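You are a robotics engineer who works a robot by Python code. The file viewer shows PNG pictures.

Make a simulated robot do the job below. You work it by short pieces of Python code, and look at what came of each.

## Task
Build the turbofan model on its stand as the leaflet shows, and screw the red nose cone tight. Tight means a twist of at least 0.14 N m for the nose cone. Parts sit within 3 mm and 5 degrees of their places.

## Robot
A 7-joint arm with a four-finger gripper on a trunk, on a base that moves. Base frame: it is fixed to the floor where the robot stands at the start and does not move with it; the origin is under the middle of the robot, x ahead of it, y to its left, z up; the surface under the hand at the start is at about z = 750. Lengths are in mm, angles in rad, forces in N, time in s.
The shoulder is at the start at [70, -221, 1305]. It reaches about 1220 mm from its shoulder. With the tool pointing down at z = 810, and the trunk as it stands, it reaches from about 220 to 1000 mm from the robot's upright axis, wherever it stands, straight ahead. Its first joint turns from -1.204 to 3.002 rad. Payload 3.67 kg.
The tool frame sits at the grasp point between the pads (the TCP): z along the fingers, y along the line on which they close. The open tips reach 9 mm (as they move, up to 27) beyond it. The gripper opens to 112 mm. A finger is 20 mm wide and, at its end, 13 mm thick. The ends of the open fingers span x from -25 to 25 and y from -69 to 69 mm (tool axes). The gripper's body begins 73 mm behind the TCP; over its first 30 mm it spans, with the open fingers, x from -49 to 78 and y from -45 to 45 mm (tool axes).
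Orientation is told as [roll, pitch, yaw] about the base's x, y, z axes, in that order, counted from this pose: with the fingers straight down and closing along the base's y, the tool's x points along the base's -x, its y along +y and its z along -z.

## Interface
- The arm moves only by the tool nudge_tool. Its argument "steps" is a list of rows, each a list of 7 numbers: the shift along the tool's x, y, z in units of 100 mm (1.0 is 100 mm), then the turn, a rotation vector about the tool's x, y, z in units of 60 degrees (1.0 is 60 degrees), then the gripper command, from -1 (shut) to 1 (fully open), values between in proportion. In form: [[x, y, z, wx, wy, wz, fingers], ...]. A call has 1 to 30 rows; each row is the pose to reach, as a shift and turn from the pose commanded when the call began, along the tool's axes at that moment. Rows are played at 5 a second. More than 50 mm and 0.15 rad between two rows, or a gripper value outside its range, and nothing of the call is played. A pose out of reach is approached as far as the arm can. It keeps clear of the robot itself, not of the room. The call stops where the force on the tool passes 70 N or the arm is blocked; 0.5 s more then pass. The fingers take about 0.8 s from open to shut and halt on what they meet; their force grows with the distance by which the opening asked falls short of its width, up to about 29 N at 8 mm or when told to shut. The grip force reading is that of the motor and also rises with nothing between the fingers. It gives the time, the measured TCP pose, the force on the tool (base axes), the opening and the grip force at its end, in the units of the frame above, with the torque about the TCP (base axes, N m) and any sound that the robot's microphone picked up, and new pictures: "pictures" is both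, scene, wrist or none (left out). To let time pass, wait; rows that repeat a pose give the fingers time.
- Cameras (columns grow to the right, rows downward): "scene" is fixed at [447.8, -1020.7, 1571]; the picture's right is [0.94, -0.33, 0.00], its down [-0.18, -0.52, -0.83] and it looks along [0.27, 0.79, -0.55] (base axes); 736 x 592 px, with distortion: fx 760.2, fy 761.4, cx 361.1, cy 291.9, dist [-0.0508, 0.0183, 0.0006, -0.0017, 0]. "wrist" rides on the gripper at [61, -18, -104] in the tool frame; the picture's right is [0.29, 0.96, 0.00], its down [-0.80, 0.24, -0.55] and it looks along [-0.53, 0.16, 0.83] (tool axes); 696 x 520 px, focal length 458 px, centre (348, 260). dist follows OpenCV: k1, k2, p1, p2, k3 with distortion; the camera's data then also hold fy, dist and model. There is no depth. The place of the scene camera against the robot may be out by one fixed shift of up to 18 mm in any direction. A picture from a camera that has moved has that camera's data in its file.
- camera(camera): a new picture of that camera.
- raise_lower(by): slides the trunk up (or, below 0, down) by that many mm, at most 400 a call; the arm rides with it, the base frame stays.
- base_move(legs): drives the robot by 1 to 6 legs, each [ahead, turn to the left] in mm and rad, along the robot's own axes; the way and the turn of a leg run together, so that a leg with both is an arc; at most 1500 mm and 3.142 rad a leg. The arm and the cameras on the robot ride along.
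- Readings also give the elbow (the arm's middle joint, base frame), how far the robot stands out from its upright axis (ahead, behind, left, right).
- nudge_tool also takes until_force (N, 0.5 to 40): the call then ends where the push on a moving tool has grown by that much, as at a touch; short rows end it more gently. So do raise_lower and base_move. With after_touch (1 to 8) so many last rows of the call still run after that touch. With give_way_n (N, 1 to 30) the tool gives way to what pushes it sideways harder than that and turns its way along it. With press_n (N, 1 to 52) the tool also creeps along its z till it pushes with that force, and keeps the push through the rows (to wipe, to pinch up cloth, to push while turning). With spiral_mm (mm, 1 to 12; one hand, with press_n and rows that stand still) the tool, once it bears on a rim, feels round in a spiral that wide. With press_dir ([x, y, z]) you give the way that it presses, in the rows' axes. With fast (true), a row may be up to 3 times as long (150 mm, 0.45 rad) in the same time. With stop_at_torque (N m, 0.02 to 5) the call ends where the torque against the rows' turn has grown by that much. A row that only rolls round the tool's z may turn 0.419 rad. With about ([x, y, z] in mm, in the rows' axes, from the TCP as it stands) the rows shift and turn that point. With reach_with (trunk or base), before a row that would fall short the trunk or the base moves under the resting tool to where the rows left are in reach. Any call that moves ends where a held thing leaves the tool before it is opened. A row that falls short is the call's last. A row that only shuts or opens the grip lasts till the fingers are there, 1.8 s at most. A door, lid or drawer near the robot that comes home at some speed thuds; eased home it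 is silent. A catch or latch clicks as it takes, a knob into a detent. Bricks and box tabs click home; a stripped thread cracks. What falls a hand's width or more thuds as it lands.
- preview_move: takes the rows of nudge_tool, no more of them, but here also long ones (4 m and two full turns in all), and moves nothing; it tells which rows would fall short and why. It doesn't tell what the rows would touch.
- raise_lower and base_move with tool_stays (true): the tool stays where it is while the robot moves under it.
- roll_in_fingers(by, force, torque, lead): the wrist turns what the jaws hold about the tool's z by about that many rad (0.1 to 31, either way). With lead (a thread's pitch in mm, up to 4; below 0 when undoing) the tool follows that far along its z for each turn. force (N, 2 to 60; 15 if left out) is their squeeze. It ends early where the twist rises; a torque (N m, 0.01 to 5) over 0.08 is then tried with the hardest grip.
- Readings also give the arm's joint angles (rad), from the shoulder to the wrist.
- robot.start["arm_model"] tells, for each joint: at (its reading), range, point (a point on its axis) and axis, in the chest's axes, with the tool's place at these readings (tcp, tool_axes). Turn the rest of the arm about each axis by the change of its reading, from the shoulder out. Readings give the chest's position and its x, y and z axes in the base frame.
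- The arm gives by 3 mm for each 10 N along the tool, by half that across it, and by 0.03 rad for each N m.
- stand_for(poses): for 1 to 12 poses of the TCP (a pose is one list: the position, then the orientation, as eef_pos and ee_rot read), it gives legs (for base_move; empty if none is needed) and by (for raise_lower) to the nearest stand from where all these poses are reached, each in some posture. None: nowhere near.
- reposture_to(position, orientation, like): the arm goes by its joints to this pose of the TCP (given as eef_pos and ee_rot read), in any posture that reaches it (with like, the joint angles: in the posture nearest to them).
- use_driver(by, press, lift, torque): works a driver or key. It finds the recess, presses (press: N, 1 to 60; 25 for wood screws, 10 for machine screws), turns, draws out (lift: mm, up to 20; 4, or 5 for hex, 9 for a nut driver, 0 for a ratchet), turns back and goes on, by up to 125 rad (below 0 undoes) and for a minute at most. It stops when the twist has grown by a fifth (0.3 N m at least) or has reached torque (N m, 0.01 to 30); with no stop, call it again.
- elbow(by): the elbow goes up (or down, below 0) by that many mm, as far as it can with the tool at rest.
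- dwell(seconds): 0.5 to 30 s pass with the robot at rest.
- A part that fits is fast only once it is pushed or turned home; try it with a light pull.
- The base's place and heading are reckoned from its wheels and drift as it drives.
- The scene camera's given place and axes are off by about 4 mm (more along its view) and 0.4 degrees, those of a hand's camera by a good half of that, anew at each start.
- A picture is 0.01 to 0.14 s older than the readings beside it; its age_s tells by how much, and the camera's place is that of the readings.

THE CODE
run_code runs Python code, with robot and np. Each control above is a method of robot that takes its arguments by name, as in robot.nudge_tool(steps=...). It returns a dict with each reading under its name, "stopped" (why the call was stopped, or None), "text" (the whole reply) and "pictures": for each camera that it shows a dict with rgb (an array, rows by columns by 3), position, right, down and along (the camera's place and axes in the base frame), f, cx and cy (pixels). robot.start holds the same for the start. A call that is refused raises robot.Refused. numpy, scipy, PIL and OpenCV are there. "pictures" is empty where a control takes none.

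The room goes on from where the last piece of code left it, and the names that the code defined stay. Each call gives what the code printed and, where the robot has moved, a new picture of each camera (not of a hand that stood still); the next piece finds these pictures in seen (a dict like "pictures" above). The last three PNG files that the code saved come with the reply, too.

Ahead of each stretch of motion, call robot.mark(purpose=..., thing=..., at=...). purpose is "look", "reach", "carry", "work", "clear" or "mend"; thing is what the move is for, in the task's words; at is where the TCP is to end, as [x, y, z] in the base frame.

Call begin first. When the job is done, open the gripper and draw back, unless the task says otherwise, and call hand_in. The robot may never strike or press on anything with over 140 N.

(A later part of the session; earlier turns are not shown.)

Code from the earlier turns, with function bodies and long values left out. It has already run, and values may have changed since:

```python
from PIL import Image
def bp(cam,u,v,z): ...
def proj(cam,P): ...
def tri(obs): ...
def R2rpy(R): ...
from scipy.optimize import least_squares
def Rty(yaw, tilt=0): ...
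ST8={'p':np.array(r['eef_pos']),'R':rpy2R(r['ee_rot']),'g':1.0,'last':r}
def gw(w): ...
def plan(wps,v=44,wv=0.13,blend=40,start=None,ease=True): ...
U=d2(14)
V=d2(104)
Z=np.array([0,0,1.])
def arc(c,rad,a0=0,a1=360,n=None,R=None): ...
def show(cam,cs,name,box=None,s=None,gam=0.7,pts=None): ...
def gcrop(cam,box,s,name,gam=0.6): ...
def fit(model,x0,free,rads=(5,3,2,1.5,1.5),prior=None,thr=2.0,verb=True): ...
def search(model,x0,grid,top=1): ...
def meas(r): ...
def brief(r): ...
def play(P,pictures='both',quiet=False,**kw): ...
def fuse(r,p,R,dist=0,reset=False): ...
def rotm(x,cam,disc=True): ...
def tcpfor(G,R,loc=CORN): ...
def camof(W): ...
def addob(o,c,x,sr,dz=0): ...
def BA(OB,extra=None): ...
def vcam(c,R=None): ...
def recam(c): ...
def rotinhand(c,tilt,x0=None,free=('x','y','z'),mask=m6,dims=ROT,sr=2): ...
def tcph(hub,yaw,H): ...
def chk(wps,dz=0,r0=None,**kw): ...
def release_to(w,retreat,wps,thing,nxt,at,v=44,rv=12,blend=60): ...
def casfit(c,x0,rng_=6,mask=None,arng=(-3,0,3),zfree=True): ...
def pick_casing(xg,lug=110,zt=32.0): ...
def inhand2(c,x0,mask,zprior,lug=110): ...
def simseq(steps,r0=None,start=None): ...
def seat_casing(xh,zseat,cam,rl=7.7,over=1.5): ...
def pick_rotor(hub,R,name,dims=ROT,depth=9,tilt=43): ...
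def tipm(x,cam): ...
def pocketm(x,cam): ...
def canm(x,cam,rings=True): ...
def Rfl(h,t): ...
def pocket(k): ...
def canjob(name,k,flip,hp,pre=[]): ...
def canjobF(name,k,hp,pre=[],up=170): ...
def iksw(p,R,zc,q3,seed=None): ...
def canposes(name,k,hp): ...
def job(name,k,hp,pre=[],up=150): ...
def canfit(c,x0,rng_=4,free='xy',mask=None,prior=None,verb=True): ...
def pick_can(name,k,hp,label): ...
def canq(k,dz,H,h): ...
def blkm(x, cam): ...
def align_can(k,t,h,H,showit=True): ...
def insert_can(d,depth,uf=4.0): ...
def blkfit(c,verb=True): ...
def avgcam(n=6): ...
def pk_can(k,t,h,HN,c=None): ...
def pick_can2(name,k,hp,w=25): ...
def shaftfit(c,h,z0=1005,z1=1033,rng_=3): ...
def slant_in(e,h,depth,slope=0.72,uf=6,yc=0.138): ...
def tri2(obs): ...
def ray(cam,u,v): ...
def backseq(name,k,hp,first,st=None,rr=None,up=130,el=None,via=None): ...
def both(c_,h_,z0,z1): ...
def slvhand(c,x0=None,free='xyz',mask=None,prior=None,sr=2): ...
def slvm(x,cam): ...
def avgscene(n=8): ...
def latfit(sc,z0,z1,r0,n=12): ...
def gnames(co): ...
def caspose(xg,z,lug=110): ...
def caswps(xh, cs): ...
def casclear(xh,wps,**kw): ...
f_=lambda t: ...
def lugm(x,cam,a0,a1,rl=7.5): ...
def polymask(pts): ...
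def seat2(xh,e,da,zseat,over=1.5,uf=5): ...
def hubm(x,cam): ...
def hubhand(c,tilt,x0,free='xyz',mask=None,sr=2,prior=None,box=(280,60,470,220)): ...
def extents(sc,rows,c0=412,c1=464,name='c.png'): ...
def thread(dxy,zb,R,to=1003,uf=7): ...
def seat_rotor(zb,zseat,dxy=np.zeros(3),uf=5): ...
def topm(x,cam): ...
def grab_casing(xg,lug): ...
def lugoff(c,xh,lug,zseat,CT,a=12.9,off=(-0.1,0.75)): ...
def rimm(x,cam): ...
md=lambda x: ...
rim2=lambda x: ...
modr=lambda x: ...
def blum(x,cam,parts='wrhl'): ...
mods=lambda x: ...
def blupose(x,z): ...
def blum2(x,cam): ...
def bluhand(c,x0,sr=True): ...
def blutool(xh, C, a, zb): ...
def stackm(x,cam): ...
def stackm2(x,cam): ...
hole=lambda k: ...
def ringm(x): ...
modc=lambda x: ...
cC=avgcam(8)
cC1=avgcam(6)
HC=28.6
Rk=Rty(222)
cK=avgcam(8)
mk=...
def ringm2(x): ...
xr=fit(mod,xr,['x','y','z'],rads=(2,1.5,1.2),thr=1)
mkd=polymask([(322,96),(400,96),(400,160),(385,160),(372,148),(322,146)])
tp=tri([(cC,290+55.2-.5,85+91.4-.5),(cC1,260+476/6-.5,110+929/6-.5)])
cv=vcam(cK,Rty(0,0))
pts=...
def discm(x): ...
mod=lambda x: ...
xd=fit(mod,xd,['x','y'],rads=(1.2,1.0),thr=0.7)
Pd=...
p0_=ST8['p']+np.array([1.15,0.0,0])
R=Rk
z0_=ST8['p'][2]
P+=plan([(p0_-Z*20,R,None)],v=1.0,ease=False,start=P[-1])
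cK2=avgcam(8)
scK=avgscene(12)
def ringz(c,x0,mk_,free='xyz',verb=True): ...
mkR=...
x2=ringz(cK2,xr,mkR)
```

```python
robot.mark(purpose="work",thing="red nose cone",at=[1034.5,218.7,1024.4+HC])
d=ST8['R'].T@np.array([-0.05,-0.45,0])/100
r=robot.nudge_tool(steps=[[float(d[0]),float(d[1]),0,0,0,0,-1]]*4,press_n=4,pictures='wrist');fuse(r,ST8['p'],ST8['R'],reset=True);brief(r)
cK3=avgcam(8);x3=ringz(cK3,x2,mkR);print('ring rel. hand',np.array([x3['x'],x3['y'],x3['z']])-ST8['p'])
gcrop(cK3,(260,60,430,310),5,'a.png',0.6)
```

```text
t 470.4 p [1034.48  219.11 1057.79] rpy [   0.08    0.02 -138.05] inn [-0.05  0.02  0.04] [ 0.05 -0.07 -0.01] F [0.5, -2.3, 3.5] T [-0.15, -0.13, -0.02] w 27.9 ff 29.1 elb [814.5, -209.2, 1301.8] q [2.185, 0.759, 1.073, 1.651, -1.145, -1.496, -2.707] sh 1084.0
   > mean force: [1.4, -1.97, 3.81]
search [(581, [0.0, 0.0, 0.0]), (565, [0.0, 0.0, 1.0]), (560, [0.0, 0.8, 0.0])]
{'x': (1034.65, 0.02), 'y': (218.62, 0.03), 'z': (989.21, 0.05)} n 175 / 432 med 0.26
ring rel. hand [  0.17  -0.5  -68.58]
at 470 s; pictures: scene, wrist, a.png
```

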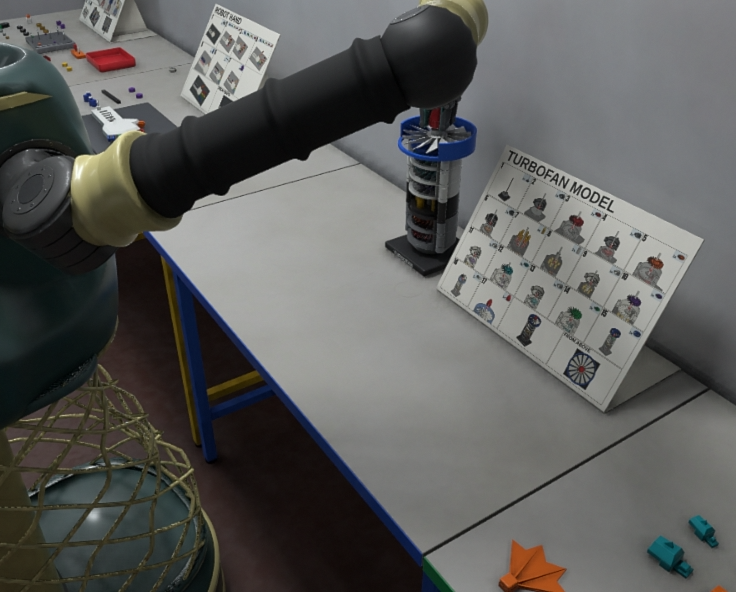

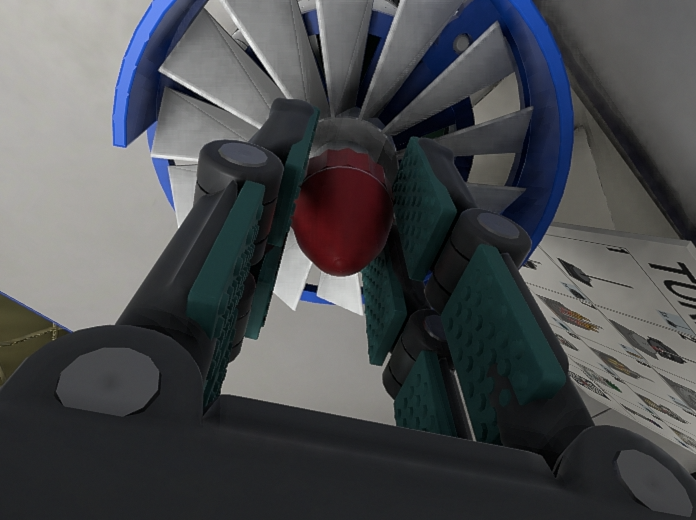

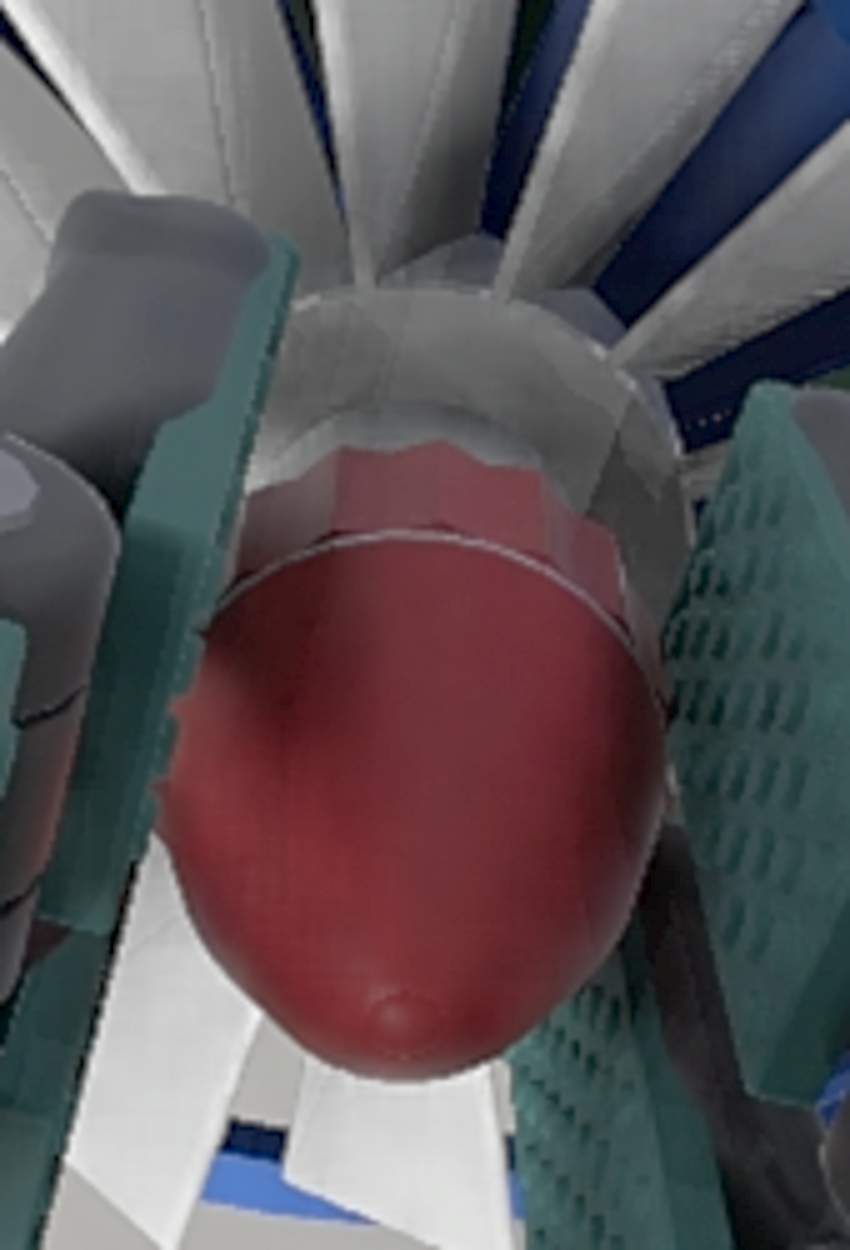

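```python
def rollrows(tot,step=0.3,dz=0,g=-1):
    n=int(np.ceil(abs(tot)/step))+1;w=np.ones(n);w[0]=.5;w[-1]=.5;th=np.cumsum(w)/w.sum()
    return [[0,0,float(dz*t/100),0,0,float(tot*t/(np.pi/3)),float(g)] for t in th]
def rfuse(r):
    pm,Rm,n=meas(r);fuse(r,pm,Rm,reset=True);brief(r)
r=robot.nudge_tool(steps=rollrows(5.3),press_n=3,stop_at_torque=0.1,pictures='wrist');rfuse(r)
cK4=avgcam(8);x4=ringz(cK4,x3,mkR);print('ring rel. hand',np.array([x4['x'],x4['y'],x4['z']])-ST8['p'])
show(cK4,ringm2(x4),'a.png',box=(80,0,600,330),s=2.5)
```

```text
t 475.0 p [1034.46  218.46 1056.78] rpy [  0.16   0.09 -81.99] inn [0. 0. 0.] [0. 0. 0.] F [-0.8, -0.6, 3.1] T [-0.05, 0.05, 0.02] w 27.9 ff 29.0 elb [646.8, 61.4, 1520.2] q [2.627, 0.037, -0.017, 1.653, -0.028, -0.969, 1.815] sh 1084.0
search [(398, [0.8, -0.8, 0.0]), (387, [1.5, -0.8, -2.0]), (387, [1.5, -0.8, -1.0])]
{'x': (1035.14, 0.06), 'y': (217.93, 0.04), 'z': (989.43, 0.08)} n 115 / 432 med 0.13
ring rel. hand [  0.68  -0.53 -67.35]
at 475 s; pictures: scene, wrist, a.png
```

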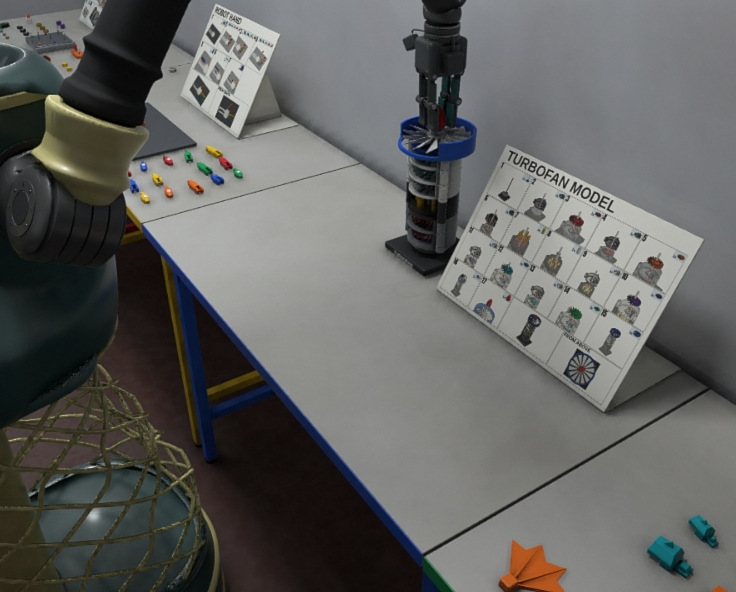

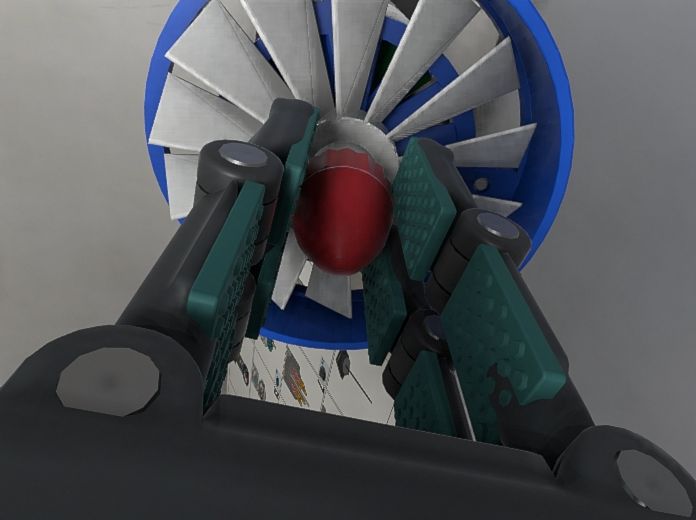

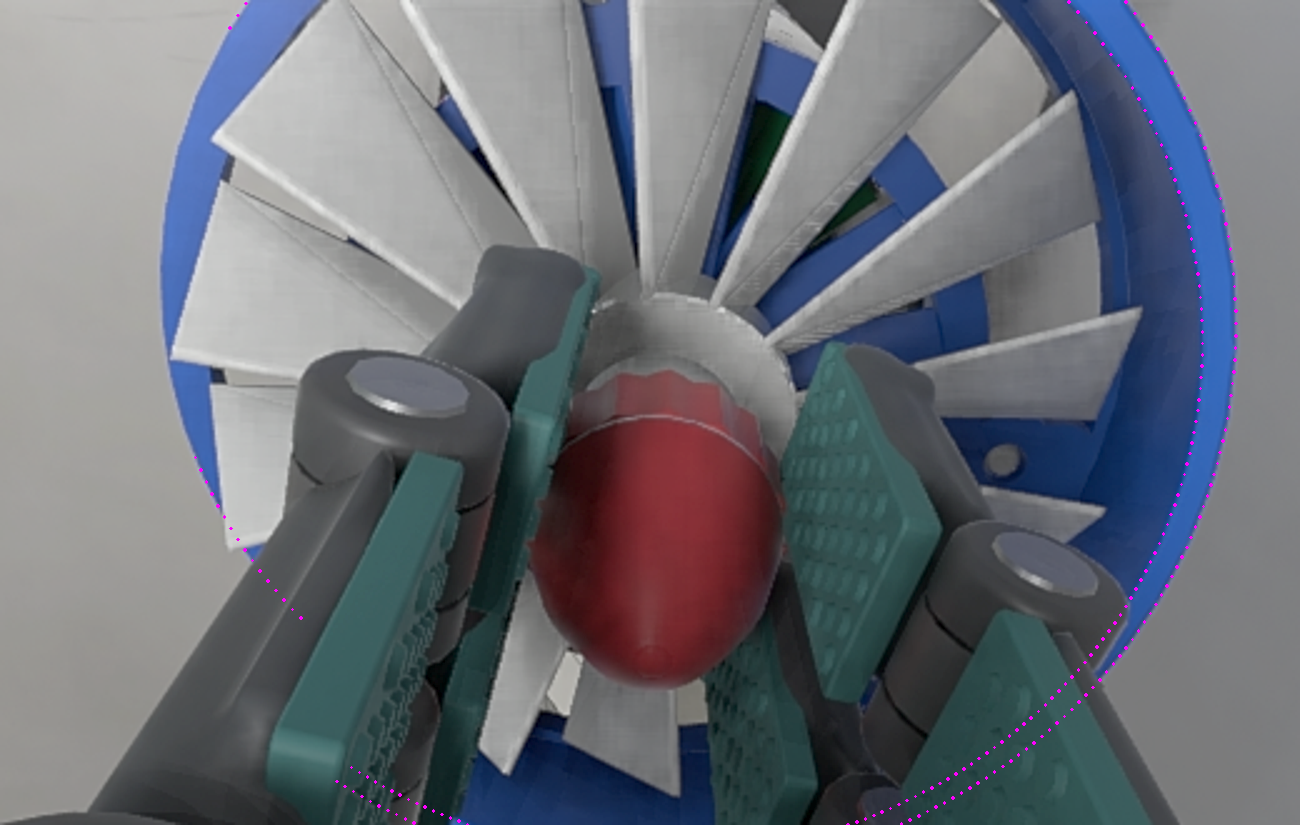

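```python
robot.mark(purpose="work",thing="red nose cone",at=[1034.5,218.7,1024.4+HC])
g36=gw(37)
rows=[[0,0,-0.008,0,0,0,g36]]*2+[[0,0,-0.008,0,0,a[5],g36] for a in rollrows(-3.9,0.4)]
r=robot.nudge_tool(steps=rows,pictures='wrist');rfuse(r)
cK5=avgcam(8);x5=ringz(cK5,x4,mkR);print('ring rel. hand',np.array([x5['x'],x5['y'],x5['z']])-ST8['p'])
gcrop(cK5,(260,60,430,310),5,'a.png',0.6)
scK5=avgscene(12);gcrop(scK5,(370,80,500,290),6,'b.png',0.7)
```

```text
t 478.6 p [1034.88  219.17 1056.24] rpy [ -0.22   0.09 141.89] inn [0. 0. 0.] [0. 0. 0.] F [0.0, 0.6, 0.4] T [0.01, 0.0, 0.01] w 37.2 ff 0.1 elb [778.5, -176.7, 1380.1] q [2.382, 0.642, 0.752, 1.655, -0.953, -1.312, -1.412] sh 1084.2
search [(634, [0.0, 1.5, 0.0]), (614, [0.0, 0.8, 0.0]), (601, [0.8, 0.8, -1.0])]
{'x': (1035.23, 0.03), 'y': (219.14, 0.02), 'z': (989.45, 0.05)} n 179 / 432 med 0.29
ring rel. hand [  0.36  -0.03 -66.79]
at 479 s; pictures: scene, wrist, a.png, b.png
```

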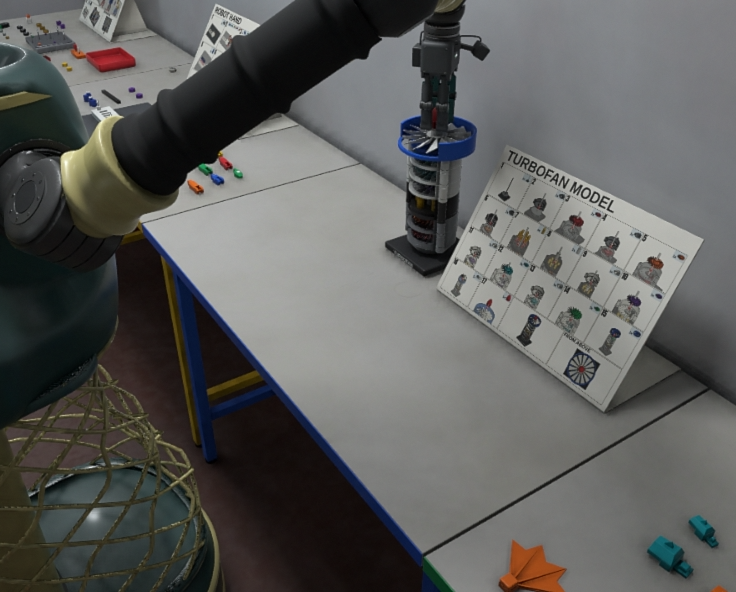

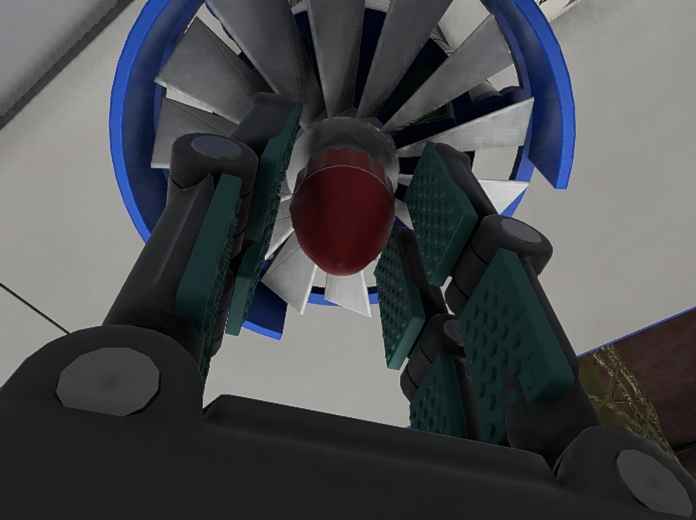

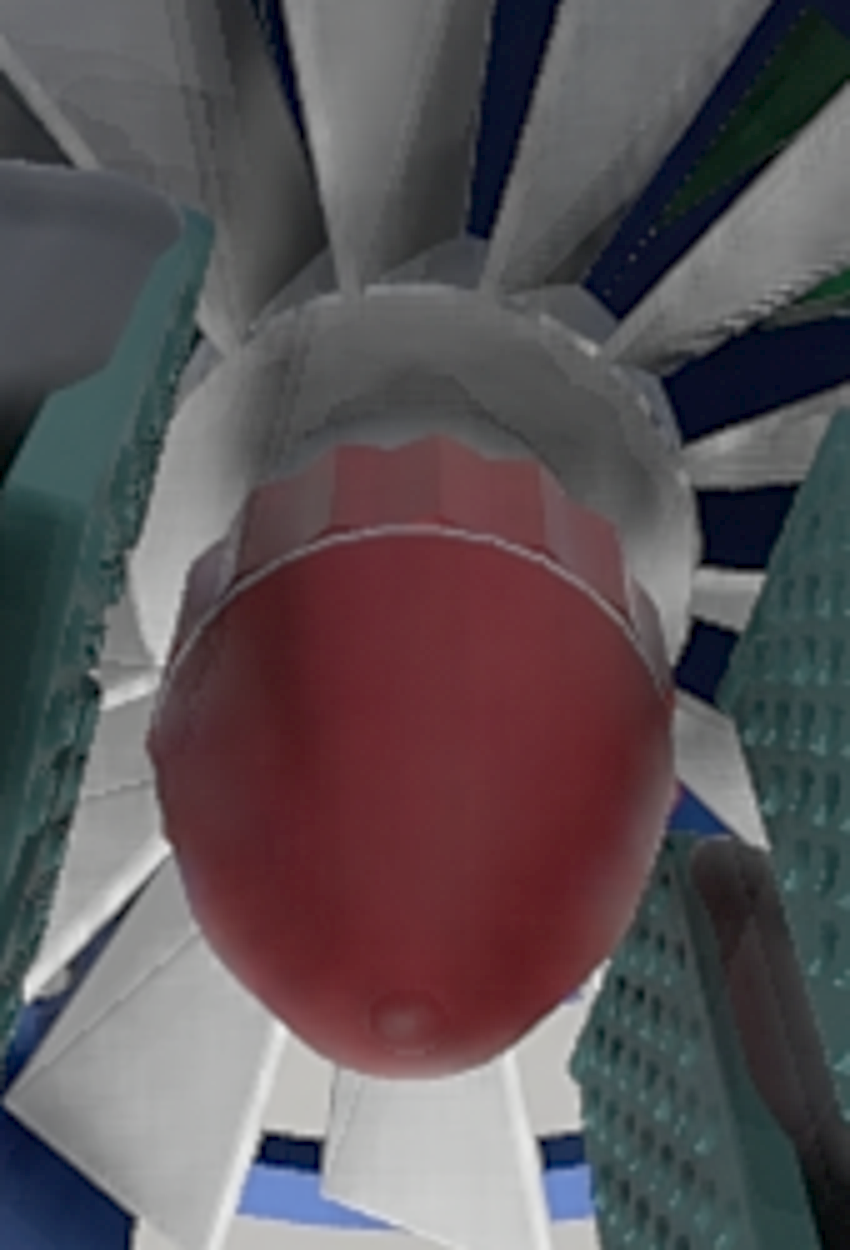

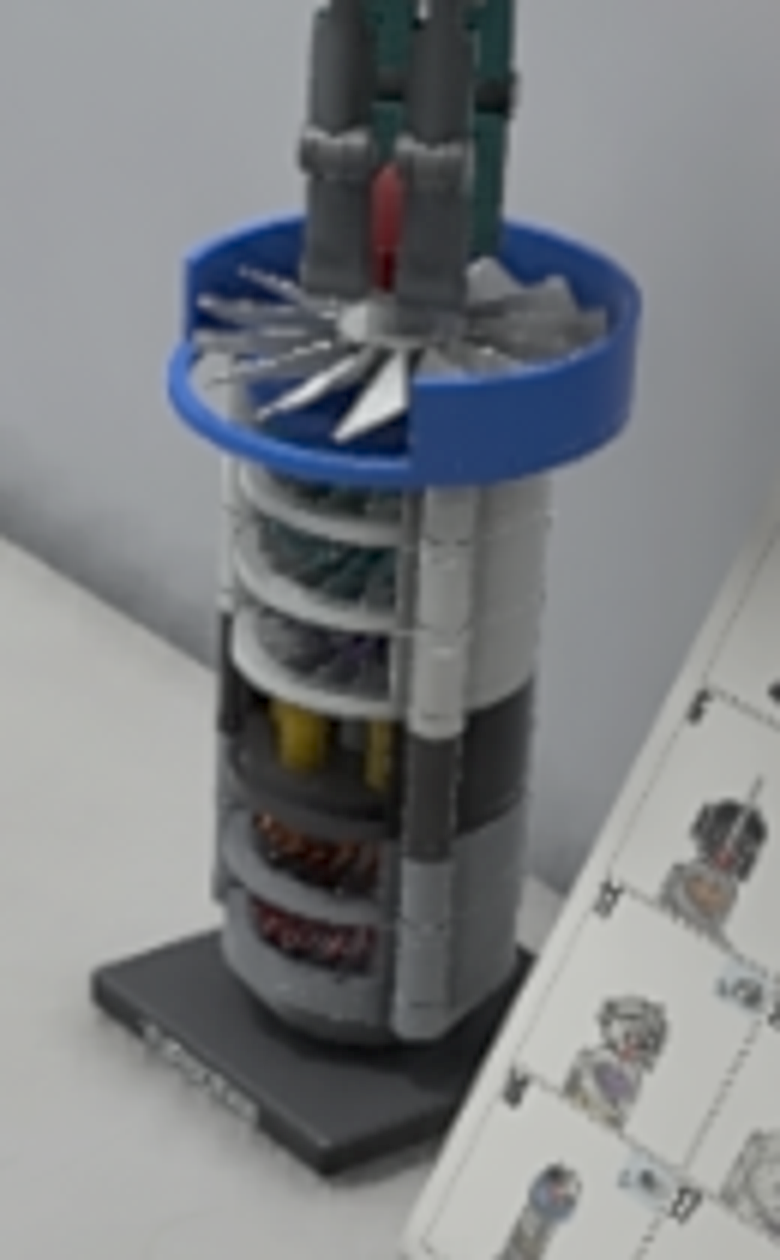

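```python
robot.mark(purpose="work",thing="red nose cone",at=[1034.9,219.2,1052.8])
r=robot.roll_in_fingers(by=20,force=12,torque=0.2,lead=1.5);print(r['text'])
pm,Rm,n=meas(r);fuse(r,pm,Rm,reset=True)
cK6=avgcam(8);x6=ringz(cK6,x5,mkR);print('ring rel. hand',np.array([x6['x'],x6['y'],x6['z']])-ST8['p'])
gcrop(cK6,(260,60,430,310),5,'a.png',0.6)
scK6=avgscene(12);gcrop(scK6,(370,80,500,290),6,'b.png',0.7)
```

```text
time: 550.0
eef_pos: [1034.1, 218.7, 1050.7]
ee_rot: [0.0, 0.017, -0.637]
ft_force: [0.2, -0.2, -1.2]
mean force: [0.24, 0.16, 0.31]
ft_torque: [0.01, 0.0, -0.01]
grip_width: 42.4
finger_force: 0.2
joint angles: [2.594, 0.265, 0.213, 1.651, -0.38, -1.021, 1.297]
elbow: [692.0, -34.4, 1498.0]
trunk travel left (down, up): [-533.0, 307.0]
robot x, y, heading: [228.6, 144.7, 0.401]
stands out: [839.0, 280.0, 300.0, 430.0]
chest position: [224.1, 144.8, 1084.5]
chest axes: [[0.9204, 0.391, -0.0002], [-0.391, 0.9204, 0.0004], [0.0003, -0.0003, 1.0]]
stops so far: 1
fingers rolled: 19.268
strokes: 8
stopped: the twist at the wrist rose to the torque asked for
search [(481, [0.0, 0.0, 0.0]), (465, [-0.8, 0.0, 0.0]), (459, [0.8, 0.0, 0.0])]
{'x': (1035.29, 0.04), 'y': (219.06, 0.02), 'z': (989.61, 0.04)} n 135 / 432 med 0.15
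ring rel. hand [  1.19   0.36 -61.09]
at 550 s; pictures: scene, wrist, a.png, b.png
```

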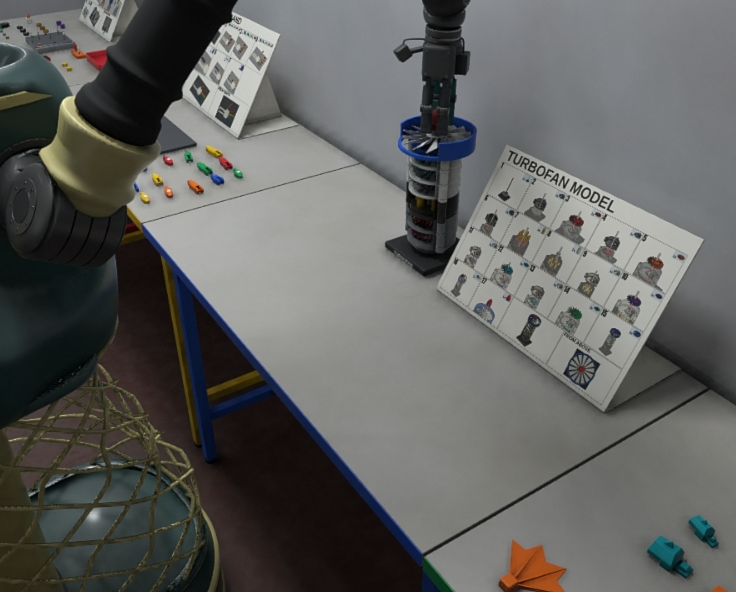

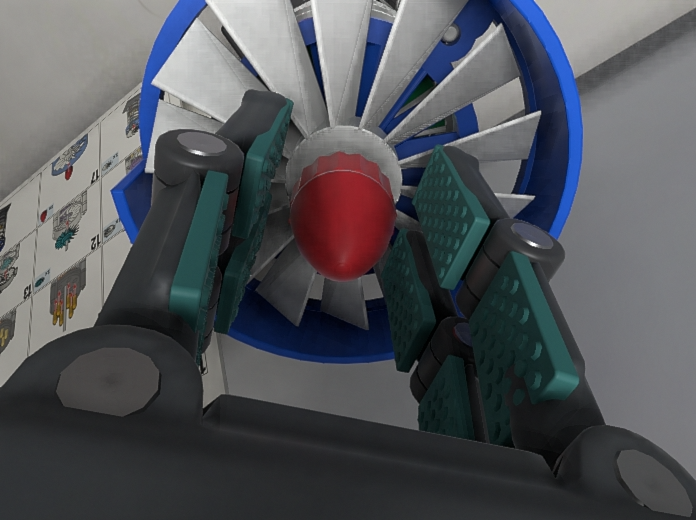

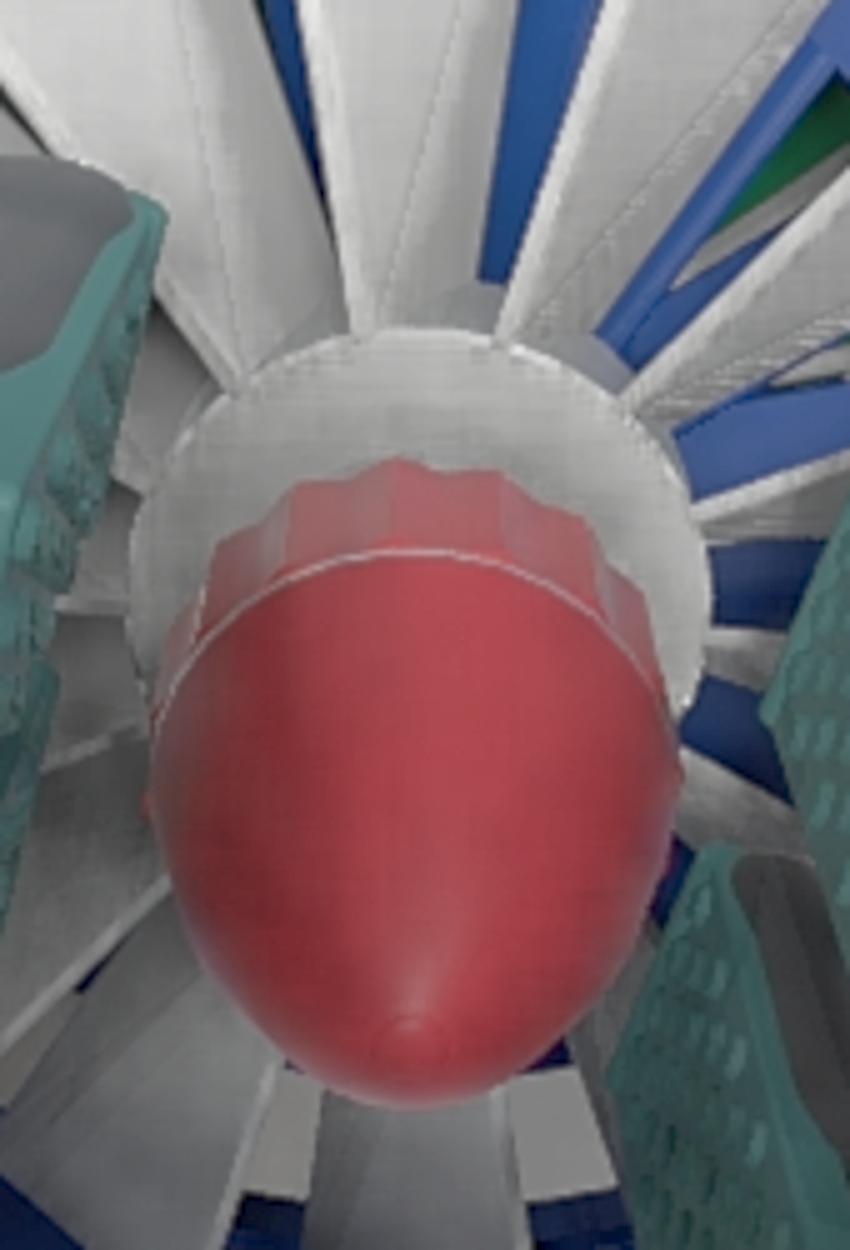

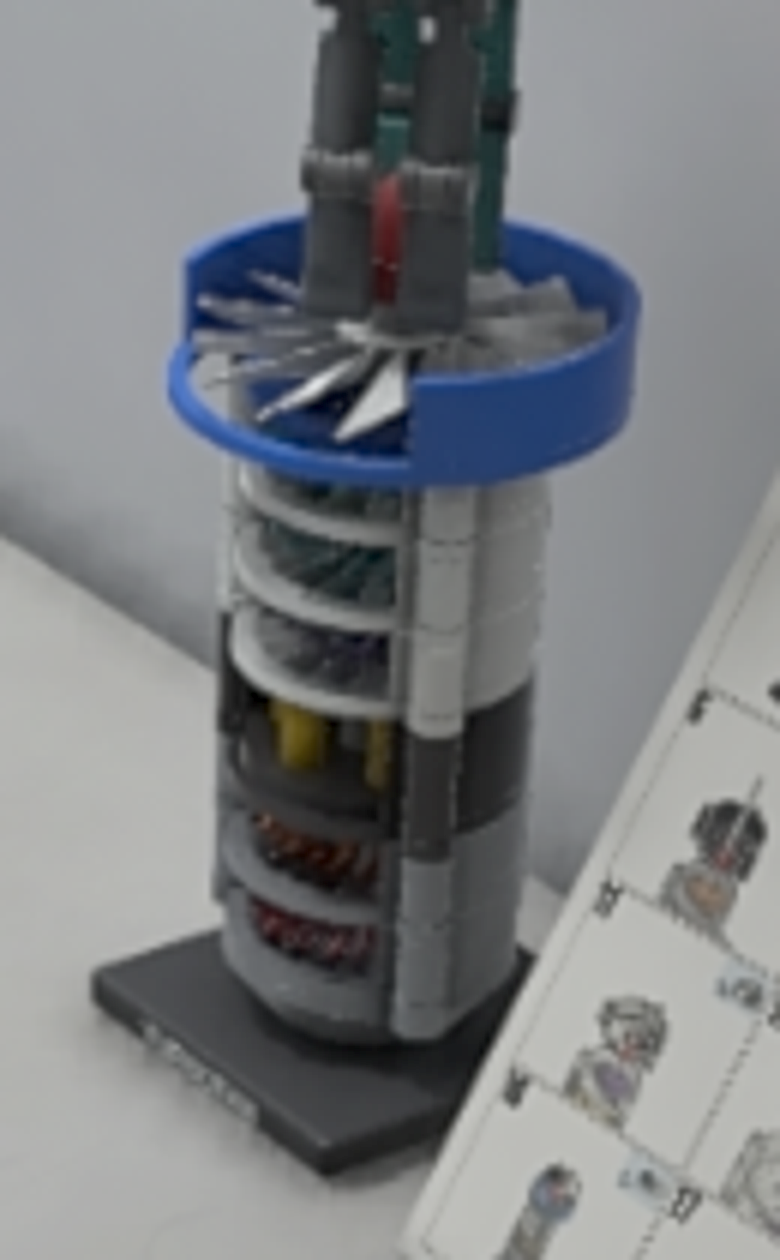

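```python
from scipy.ndimage import map_coordinates
def conefit(c,x0):
    # bright ring line: ridge points along the model's normals
    x=dict(x0);g=c['rgb'][...,1].astype(float);w=c['position']-np.array([x['x'],x['y'],x['z']]);aw=np.degrees(np.arctan2(w[1],w[0]))
    for rad in(6,3,2):
        P,T=arc([x['x'],x['y'],x['z']],15.36,aw-50,aw+50,40);X=proj(c,P);t=proj(c,P+T*.1)-X;t/=np.linalg.norm(t,axis=1)[:,None];n=np.c_[-t[:,1],t[:,0]]
        s=np.arange(-rad,rad+.01,.1);f=lambda o:map_coordinates(g,[X[:,1,None]+(s+o)*n[:,1,None],X[:,0,None]+(s+o)*n[:,0,None]],order=3)
        v=f(0)-.5*(f(1.8)+f(-1.8));E=X+s[v.argmax(1)][:,None]*n
        def res(z):
            Q=np.array([bp(c,u,v_,z[0]) for u,v_ in E]);return np.hypot(Q[:,0]-x['x'],Q[:,1]-x['y'])-15.36
        o=least_squares(res,[x['z']],loss='cauchy',f_scale=.2);x['z']=float(o.x[0])
    return x,np.median(np.abs(o.fun))
for nm,c,xx,zz in(('start',cK3,x3,1042.7),('after stroke 1',cK5,x5,1041.5),('now',cK6,x6,1037.5)):
    xc,e=conefit(c,dict(x=xx['x'],y=xx['y'],z=zz));print(nm,'ring above blue bottom',round(xc['z']-xx['z'],2),e.round(2))
print('tip',[bp(cK6,260+410/5-.5,60+1046/5-.5,z).round(2) for z in(1061,1062,1063)],x6)
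Pd=np.array([(132,540),(170,450),(240,378),(330,335),(420,326),(510,342),(600,385),(670,455),(705,540),(708,630),(128,620),(140,690)])/5+[260-.5,60-.5]
def rs(v):
    Q=np.array([bp(cK6,u,w,v[2]) for u,w in Pd]);return np.hypot(Q[:,0]-v[0],Q[:,1]-v[1])-19.95
s=least_squares(rs,[1035,219,1014.5]);print('disc',s.x.round(2),np.abs(s.fun).max().round(2))
Pb=np.array([(217,545),(293,484),(398,458),(498,471),(585,518),(645,595)])/5+[260-.5,60-.5]
def rs2(v):
    Q=np.array([bp(cK6,u,w,v[0]) for u,w in Pb]);return np.hypot(Q[:,0]-s.x[0],Q[:,1]-s.x[1])-15.6
s2=least_squares(rs2,[1024.]);print('cone bottom',s2.x.round(2),s2.fun.round(2),'hub top',s.x[2]+10.2)
```

```text
start ring above blue bottom 53.68 0.23
after stroke 1 ring above blue bottom 52.67 0.09
now ring above blue bottom 46.64 0.22
tip [array([1036.09,  218.08, 1061.  ]), array([1035.45,  218.32, 1062.  ]), array([1034.82,  218.56, 1063.  ])] {'x': 1035.291705963827, 'y': 219.0562260170424, 'z': 989.6143735232293}
disc [1034.55  219.01 1011.46] 0.19
cone bottom [1023.4] [ 0.23  0.15 -0.08 -0.14 -0.06  0.06] hub top 1021.6616837286537
at 550 s; pictures: none, as the robot has not moved
```

```python
p,R=ST8['p'],ST8['R'];yw=np.degrees(R2rpy(R))[2];print(p,yw)
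for nm,w in (('a',[(p+Z*60,R,gw(70)),(p+Z*75-130*U,Rty(yw+30),gw(100))]),('b',[(p+Z*60,R,gw(70)),(p+Z*70-60*U-130*V,Rty(yw+50),gw(100))])):
    print(nm);_=chk(w,blend=25)
for de in(-150,-200):
    simseq([('go',[(p+Z*55,R,gw(70))]),('elbow',de),('go',[(p+Z*70-150*U,R,gw(110))])])
```

```text
[1034.1  218.7 1050.7] -36.49741154983344
a
7 rows; elbow max (558, -282, 1538) min (657, -205, 1502) end (558, -282, 1538) q [ 2.85  0.4   0.32  1.92 -0.52 -1.1   0.98] margins [0.12 0.67 2.25 0.59 2.34 0.89 1.71] err 0.0
b
10 rows; elbow max (644, -210, 1510) min (583, -372, 1481) end (583, -372, 1481) q [ 2.79  0.59  0.27  1.77 -0.69 -1.22  0.52] margins [0.18 0.67 2.3  0.75 2.17 0.79 1.71] err 0.0
2 rows; elbow max (645, -207, 1510) min (655, -206, 1503) end (645, -207, 1510) q [ 2.64  0.27  0.23  1.61 -0.36 -1.12  1.29] margins [0.32 0.67 2.34 0.88 2.49 0.89 1.71] err 0.0
elbow -150 [ 2.34  0.69  0.91  1.61 -0.99 -1.46  1.72] 1359.0
5 rows; elbow max (647, -443, 1374) min (706, -390, 1362) end (647, -443, 1374) q [ 2.52  0.83  0.91  1.97 -0.97 -1.46  1.94] margins [0.45 1.12 1.65 0.54 1.87 0.55 1.06] err 0.0
2 rows; elbow max (645, -207, 1510) min (655, -206, 1503) end (645, -207, 1510) q [ 2.64  0.27  0.23  1.61 -0.36 -1.12  1.29] margins [0.32 0.67 2.34 0.88 2.49 0.89 1.71] err 0.0
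elbow -200 [ 2.21  0.76  1.12  1.61 -1.11 -1.57  1.79] 1309.0
5 rows; elbow max (675, -461, 1319) min (727, -409, 1312) end (675, -461, 1319) q [ 2.35  0.9   1.14  1.97 -1.06 -1.58  2.01] margins [0.62 1.18 1.43 0.54 1.76 0.43 0.99] err 0.0
at 550 s; pictures: none, as the robot has not moved
```

```python
w=[(p+Z*62,R,gw(70)),(p+Z*105-70*U-140*V,Rty(yw+55),1.0)]
o=chk(w,blend=20)
if max(x[1][2] for x in o)<1530:
    robot.mark(purpose="clear",thing="red nose cone",at=w[-1][0].tolist())
    P=plan([(p+Z*20,R,gw(52))],v=10,ease=False);P+=plan(w,v=36,blend=20,start=P[-1])
    r=play(P)
    scE=avgscene(16);gcrop(scE,(370,80,500,290),7,'b.png',0.7);gcrop(scE,(395,95,485,175),14,'a.png',0.8)
```

```text
11 rows; elbow max (635, -230, 1512) min (565, -386, 1482) end (565, -386, 1482) q [ 2.83  0.62  0.29  1.75 -0.7  -1.29  0.43] margins [0.14 0.67 2.28 0.76 2.16 0.71 1.71] err 0.0
t 552.9 p [1000.13   66.87 1156.12] rpy [-0.01 -0.03 18.48] inn [0.12 1.38 0.61] [-0.   -0.06 -0.03] F [-0.2, 0.4, -0.2] T [0.01, -0.01, 0.0] w 109.8 ff 0.0 elb [641.2, -232.8, 1486.2] q [2.833, 0.609, 0.276, 1.752, -0.686, -1.283, 0.424] sh 1084.2
at 553 s; pictures: scene, wrist, b.png, a.png
```

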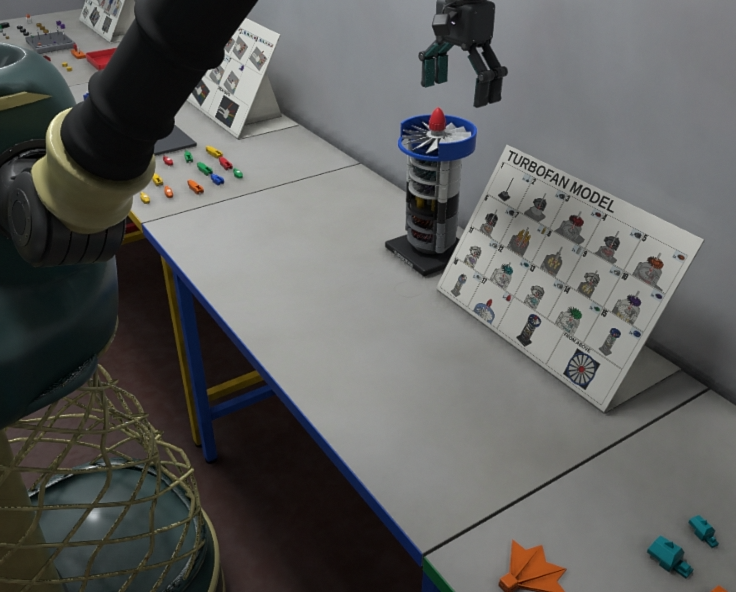

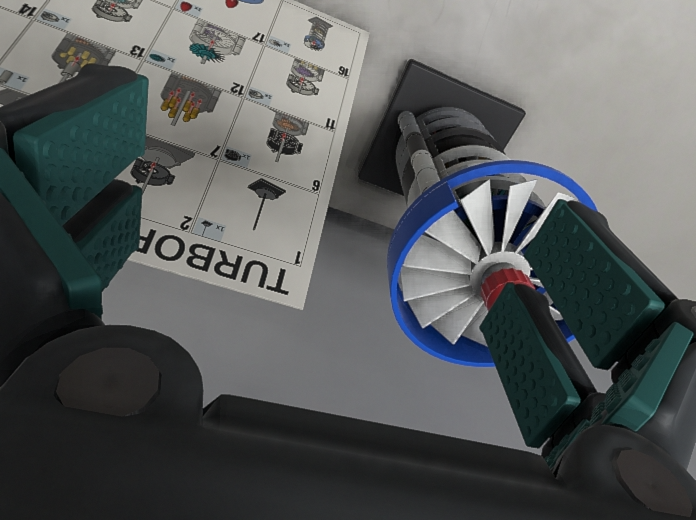

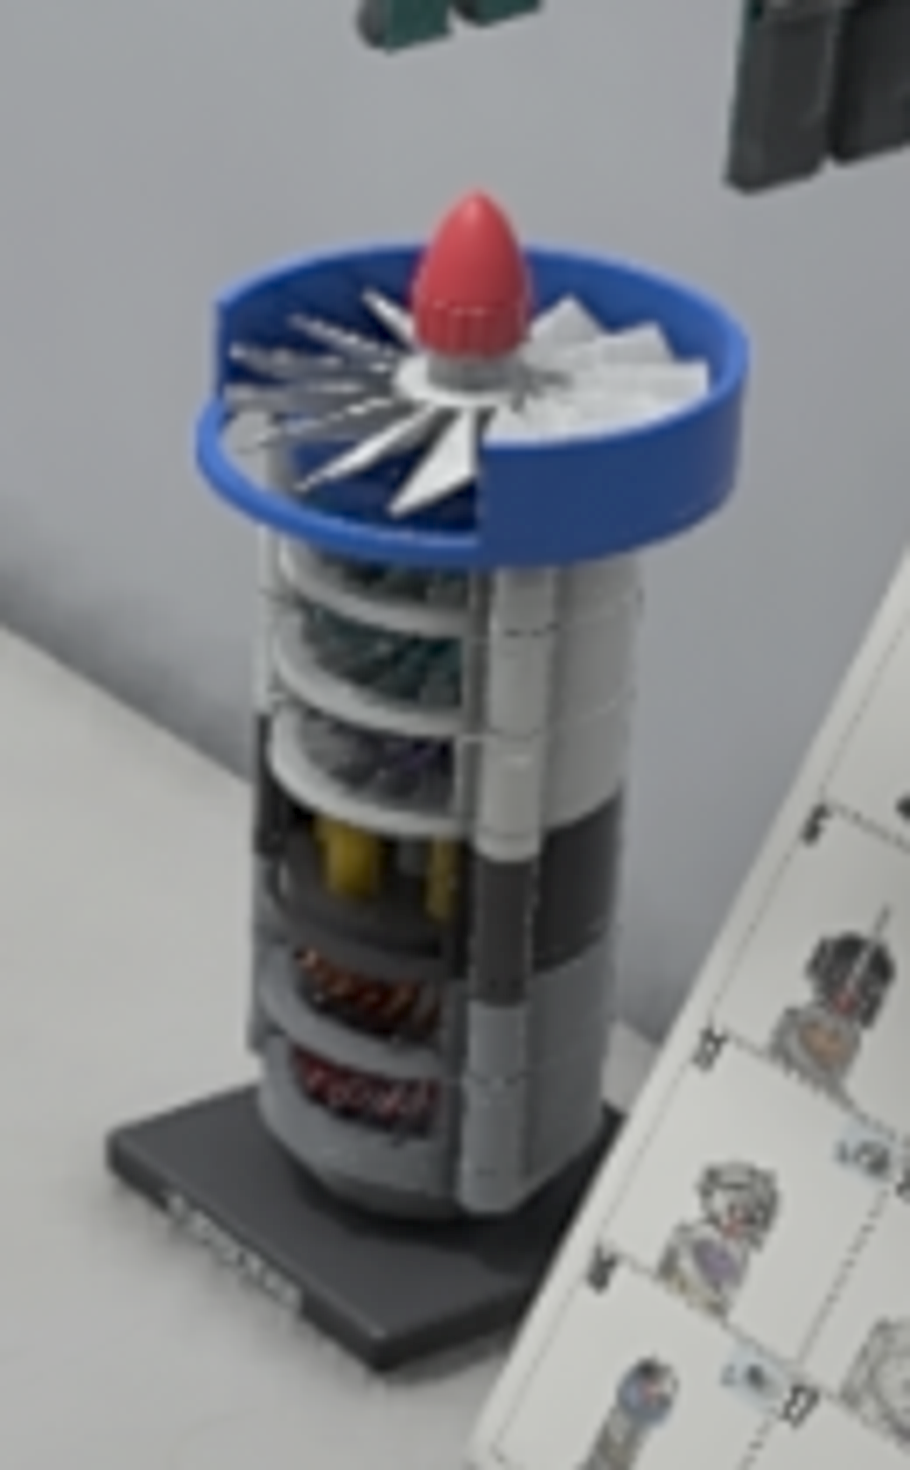

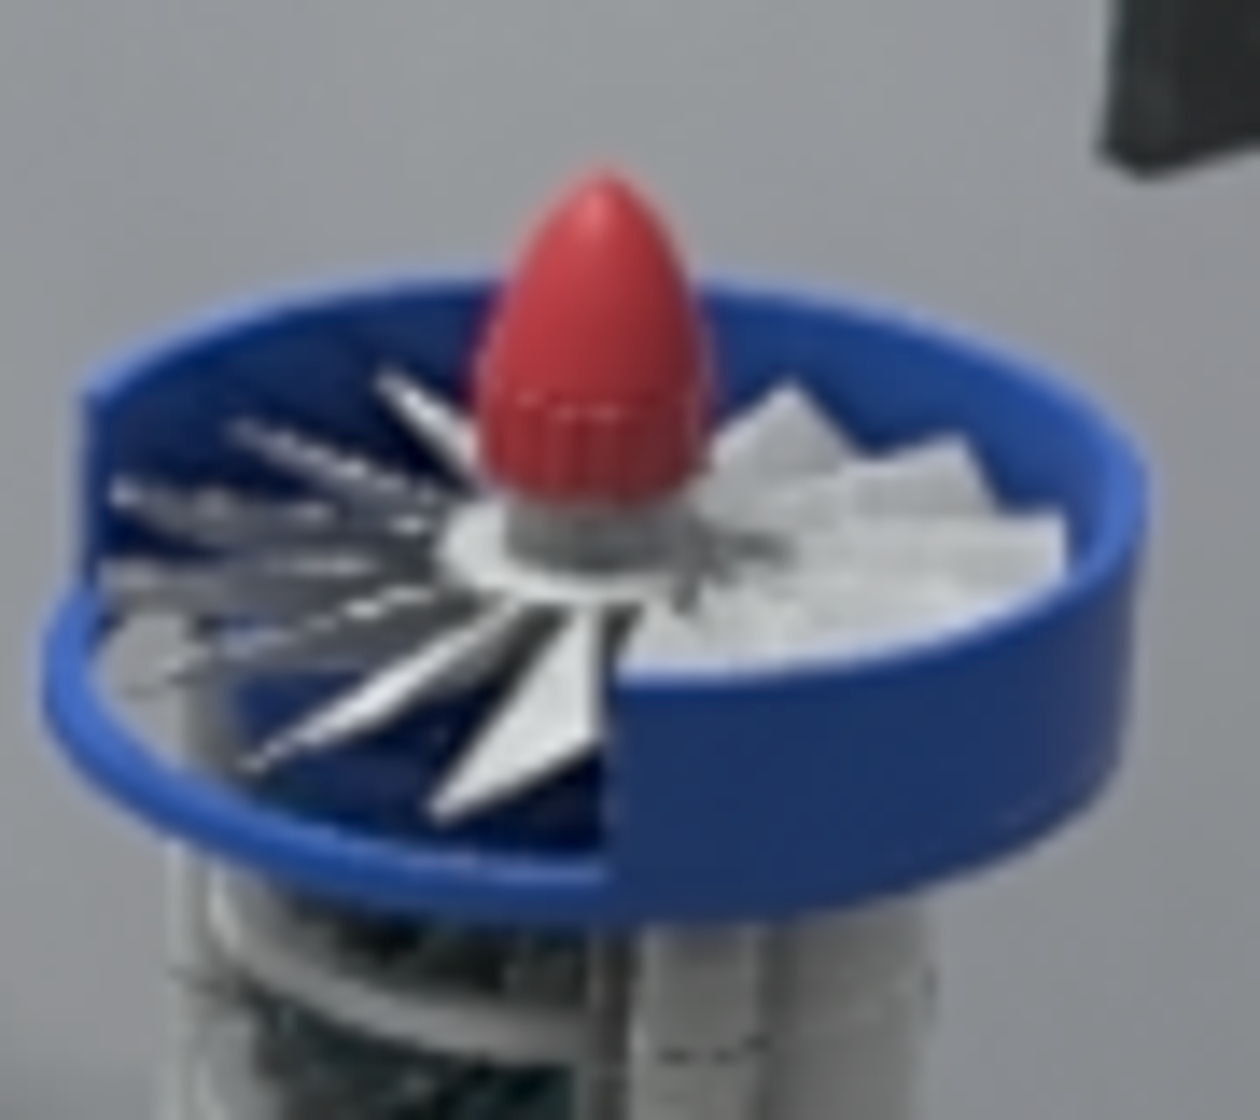

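```python
s0=robot.start['pictures']['scene']['rgb']
Image.fromarray(np.hstack([s0,scE['rgb']])).save('a.png')
Image.fromarray(np.hstack([s0[200:300,370:480],scE['rgb'][200:300,370:480]])).resize((1320,600),Image.BICUBIC).save('b.png')
```

```text
at 553 s; pictures: a.png, b.png
```

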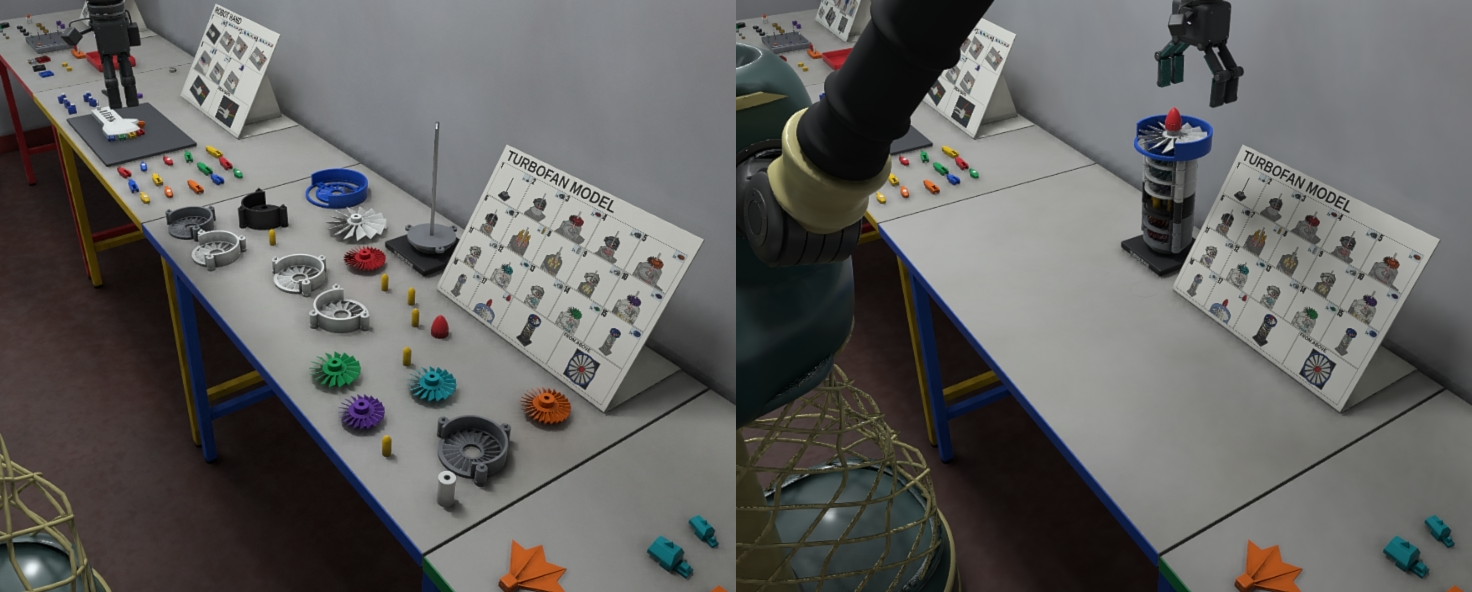

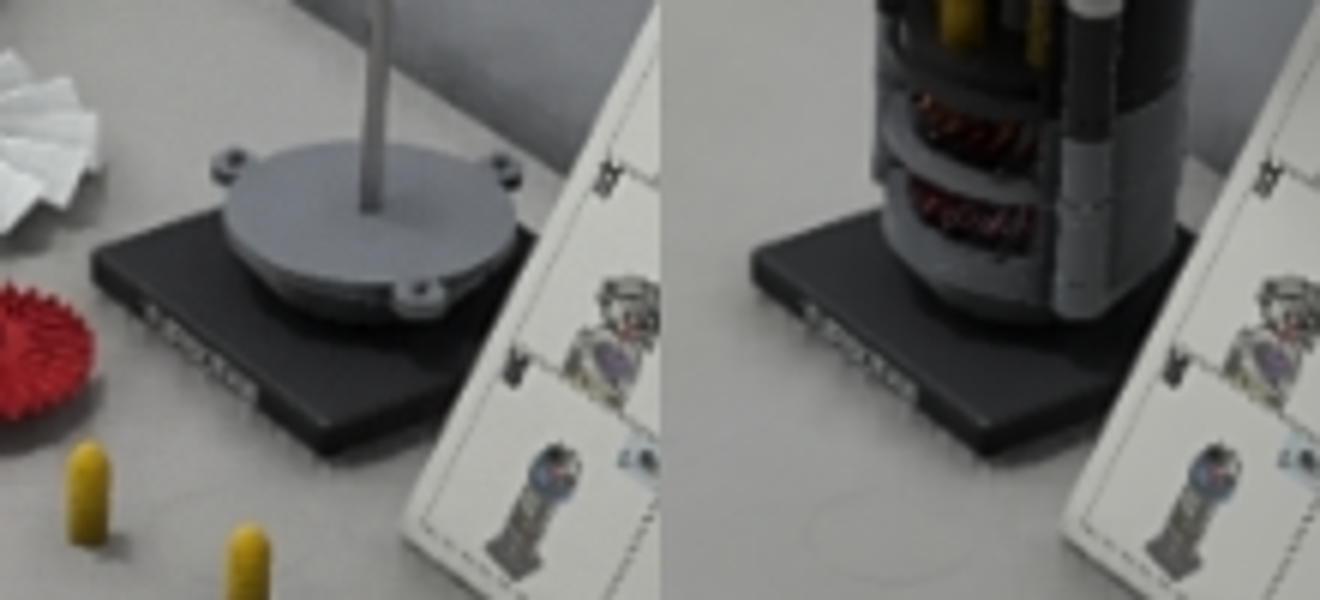

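Request:
hand_in()

```text
Handed in.
```

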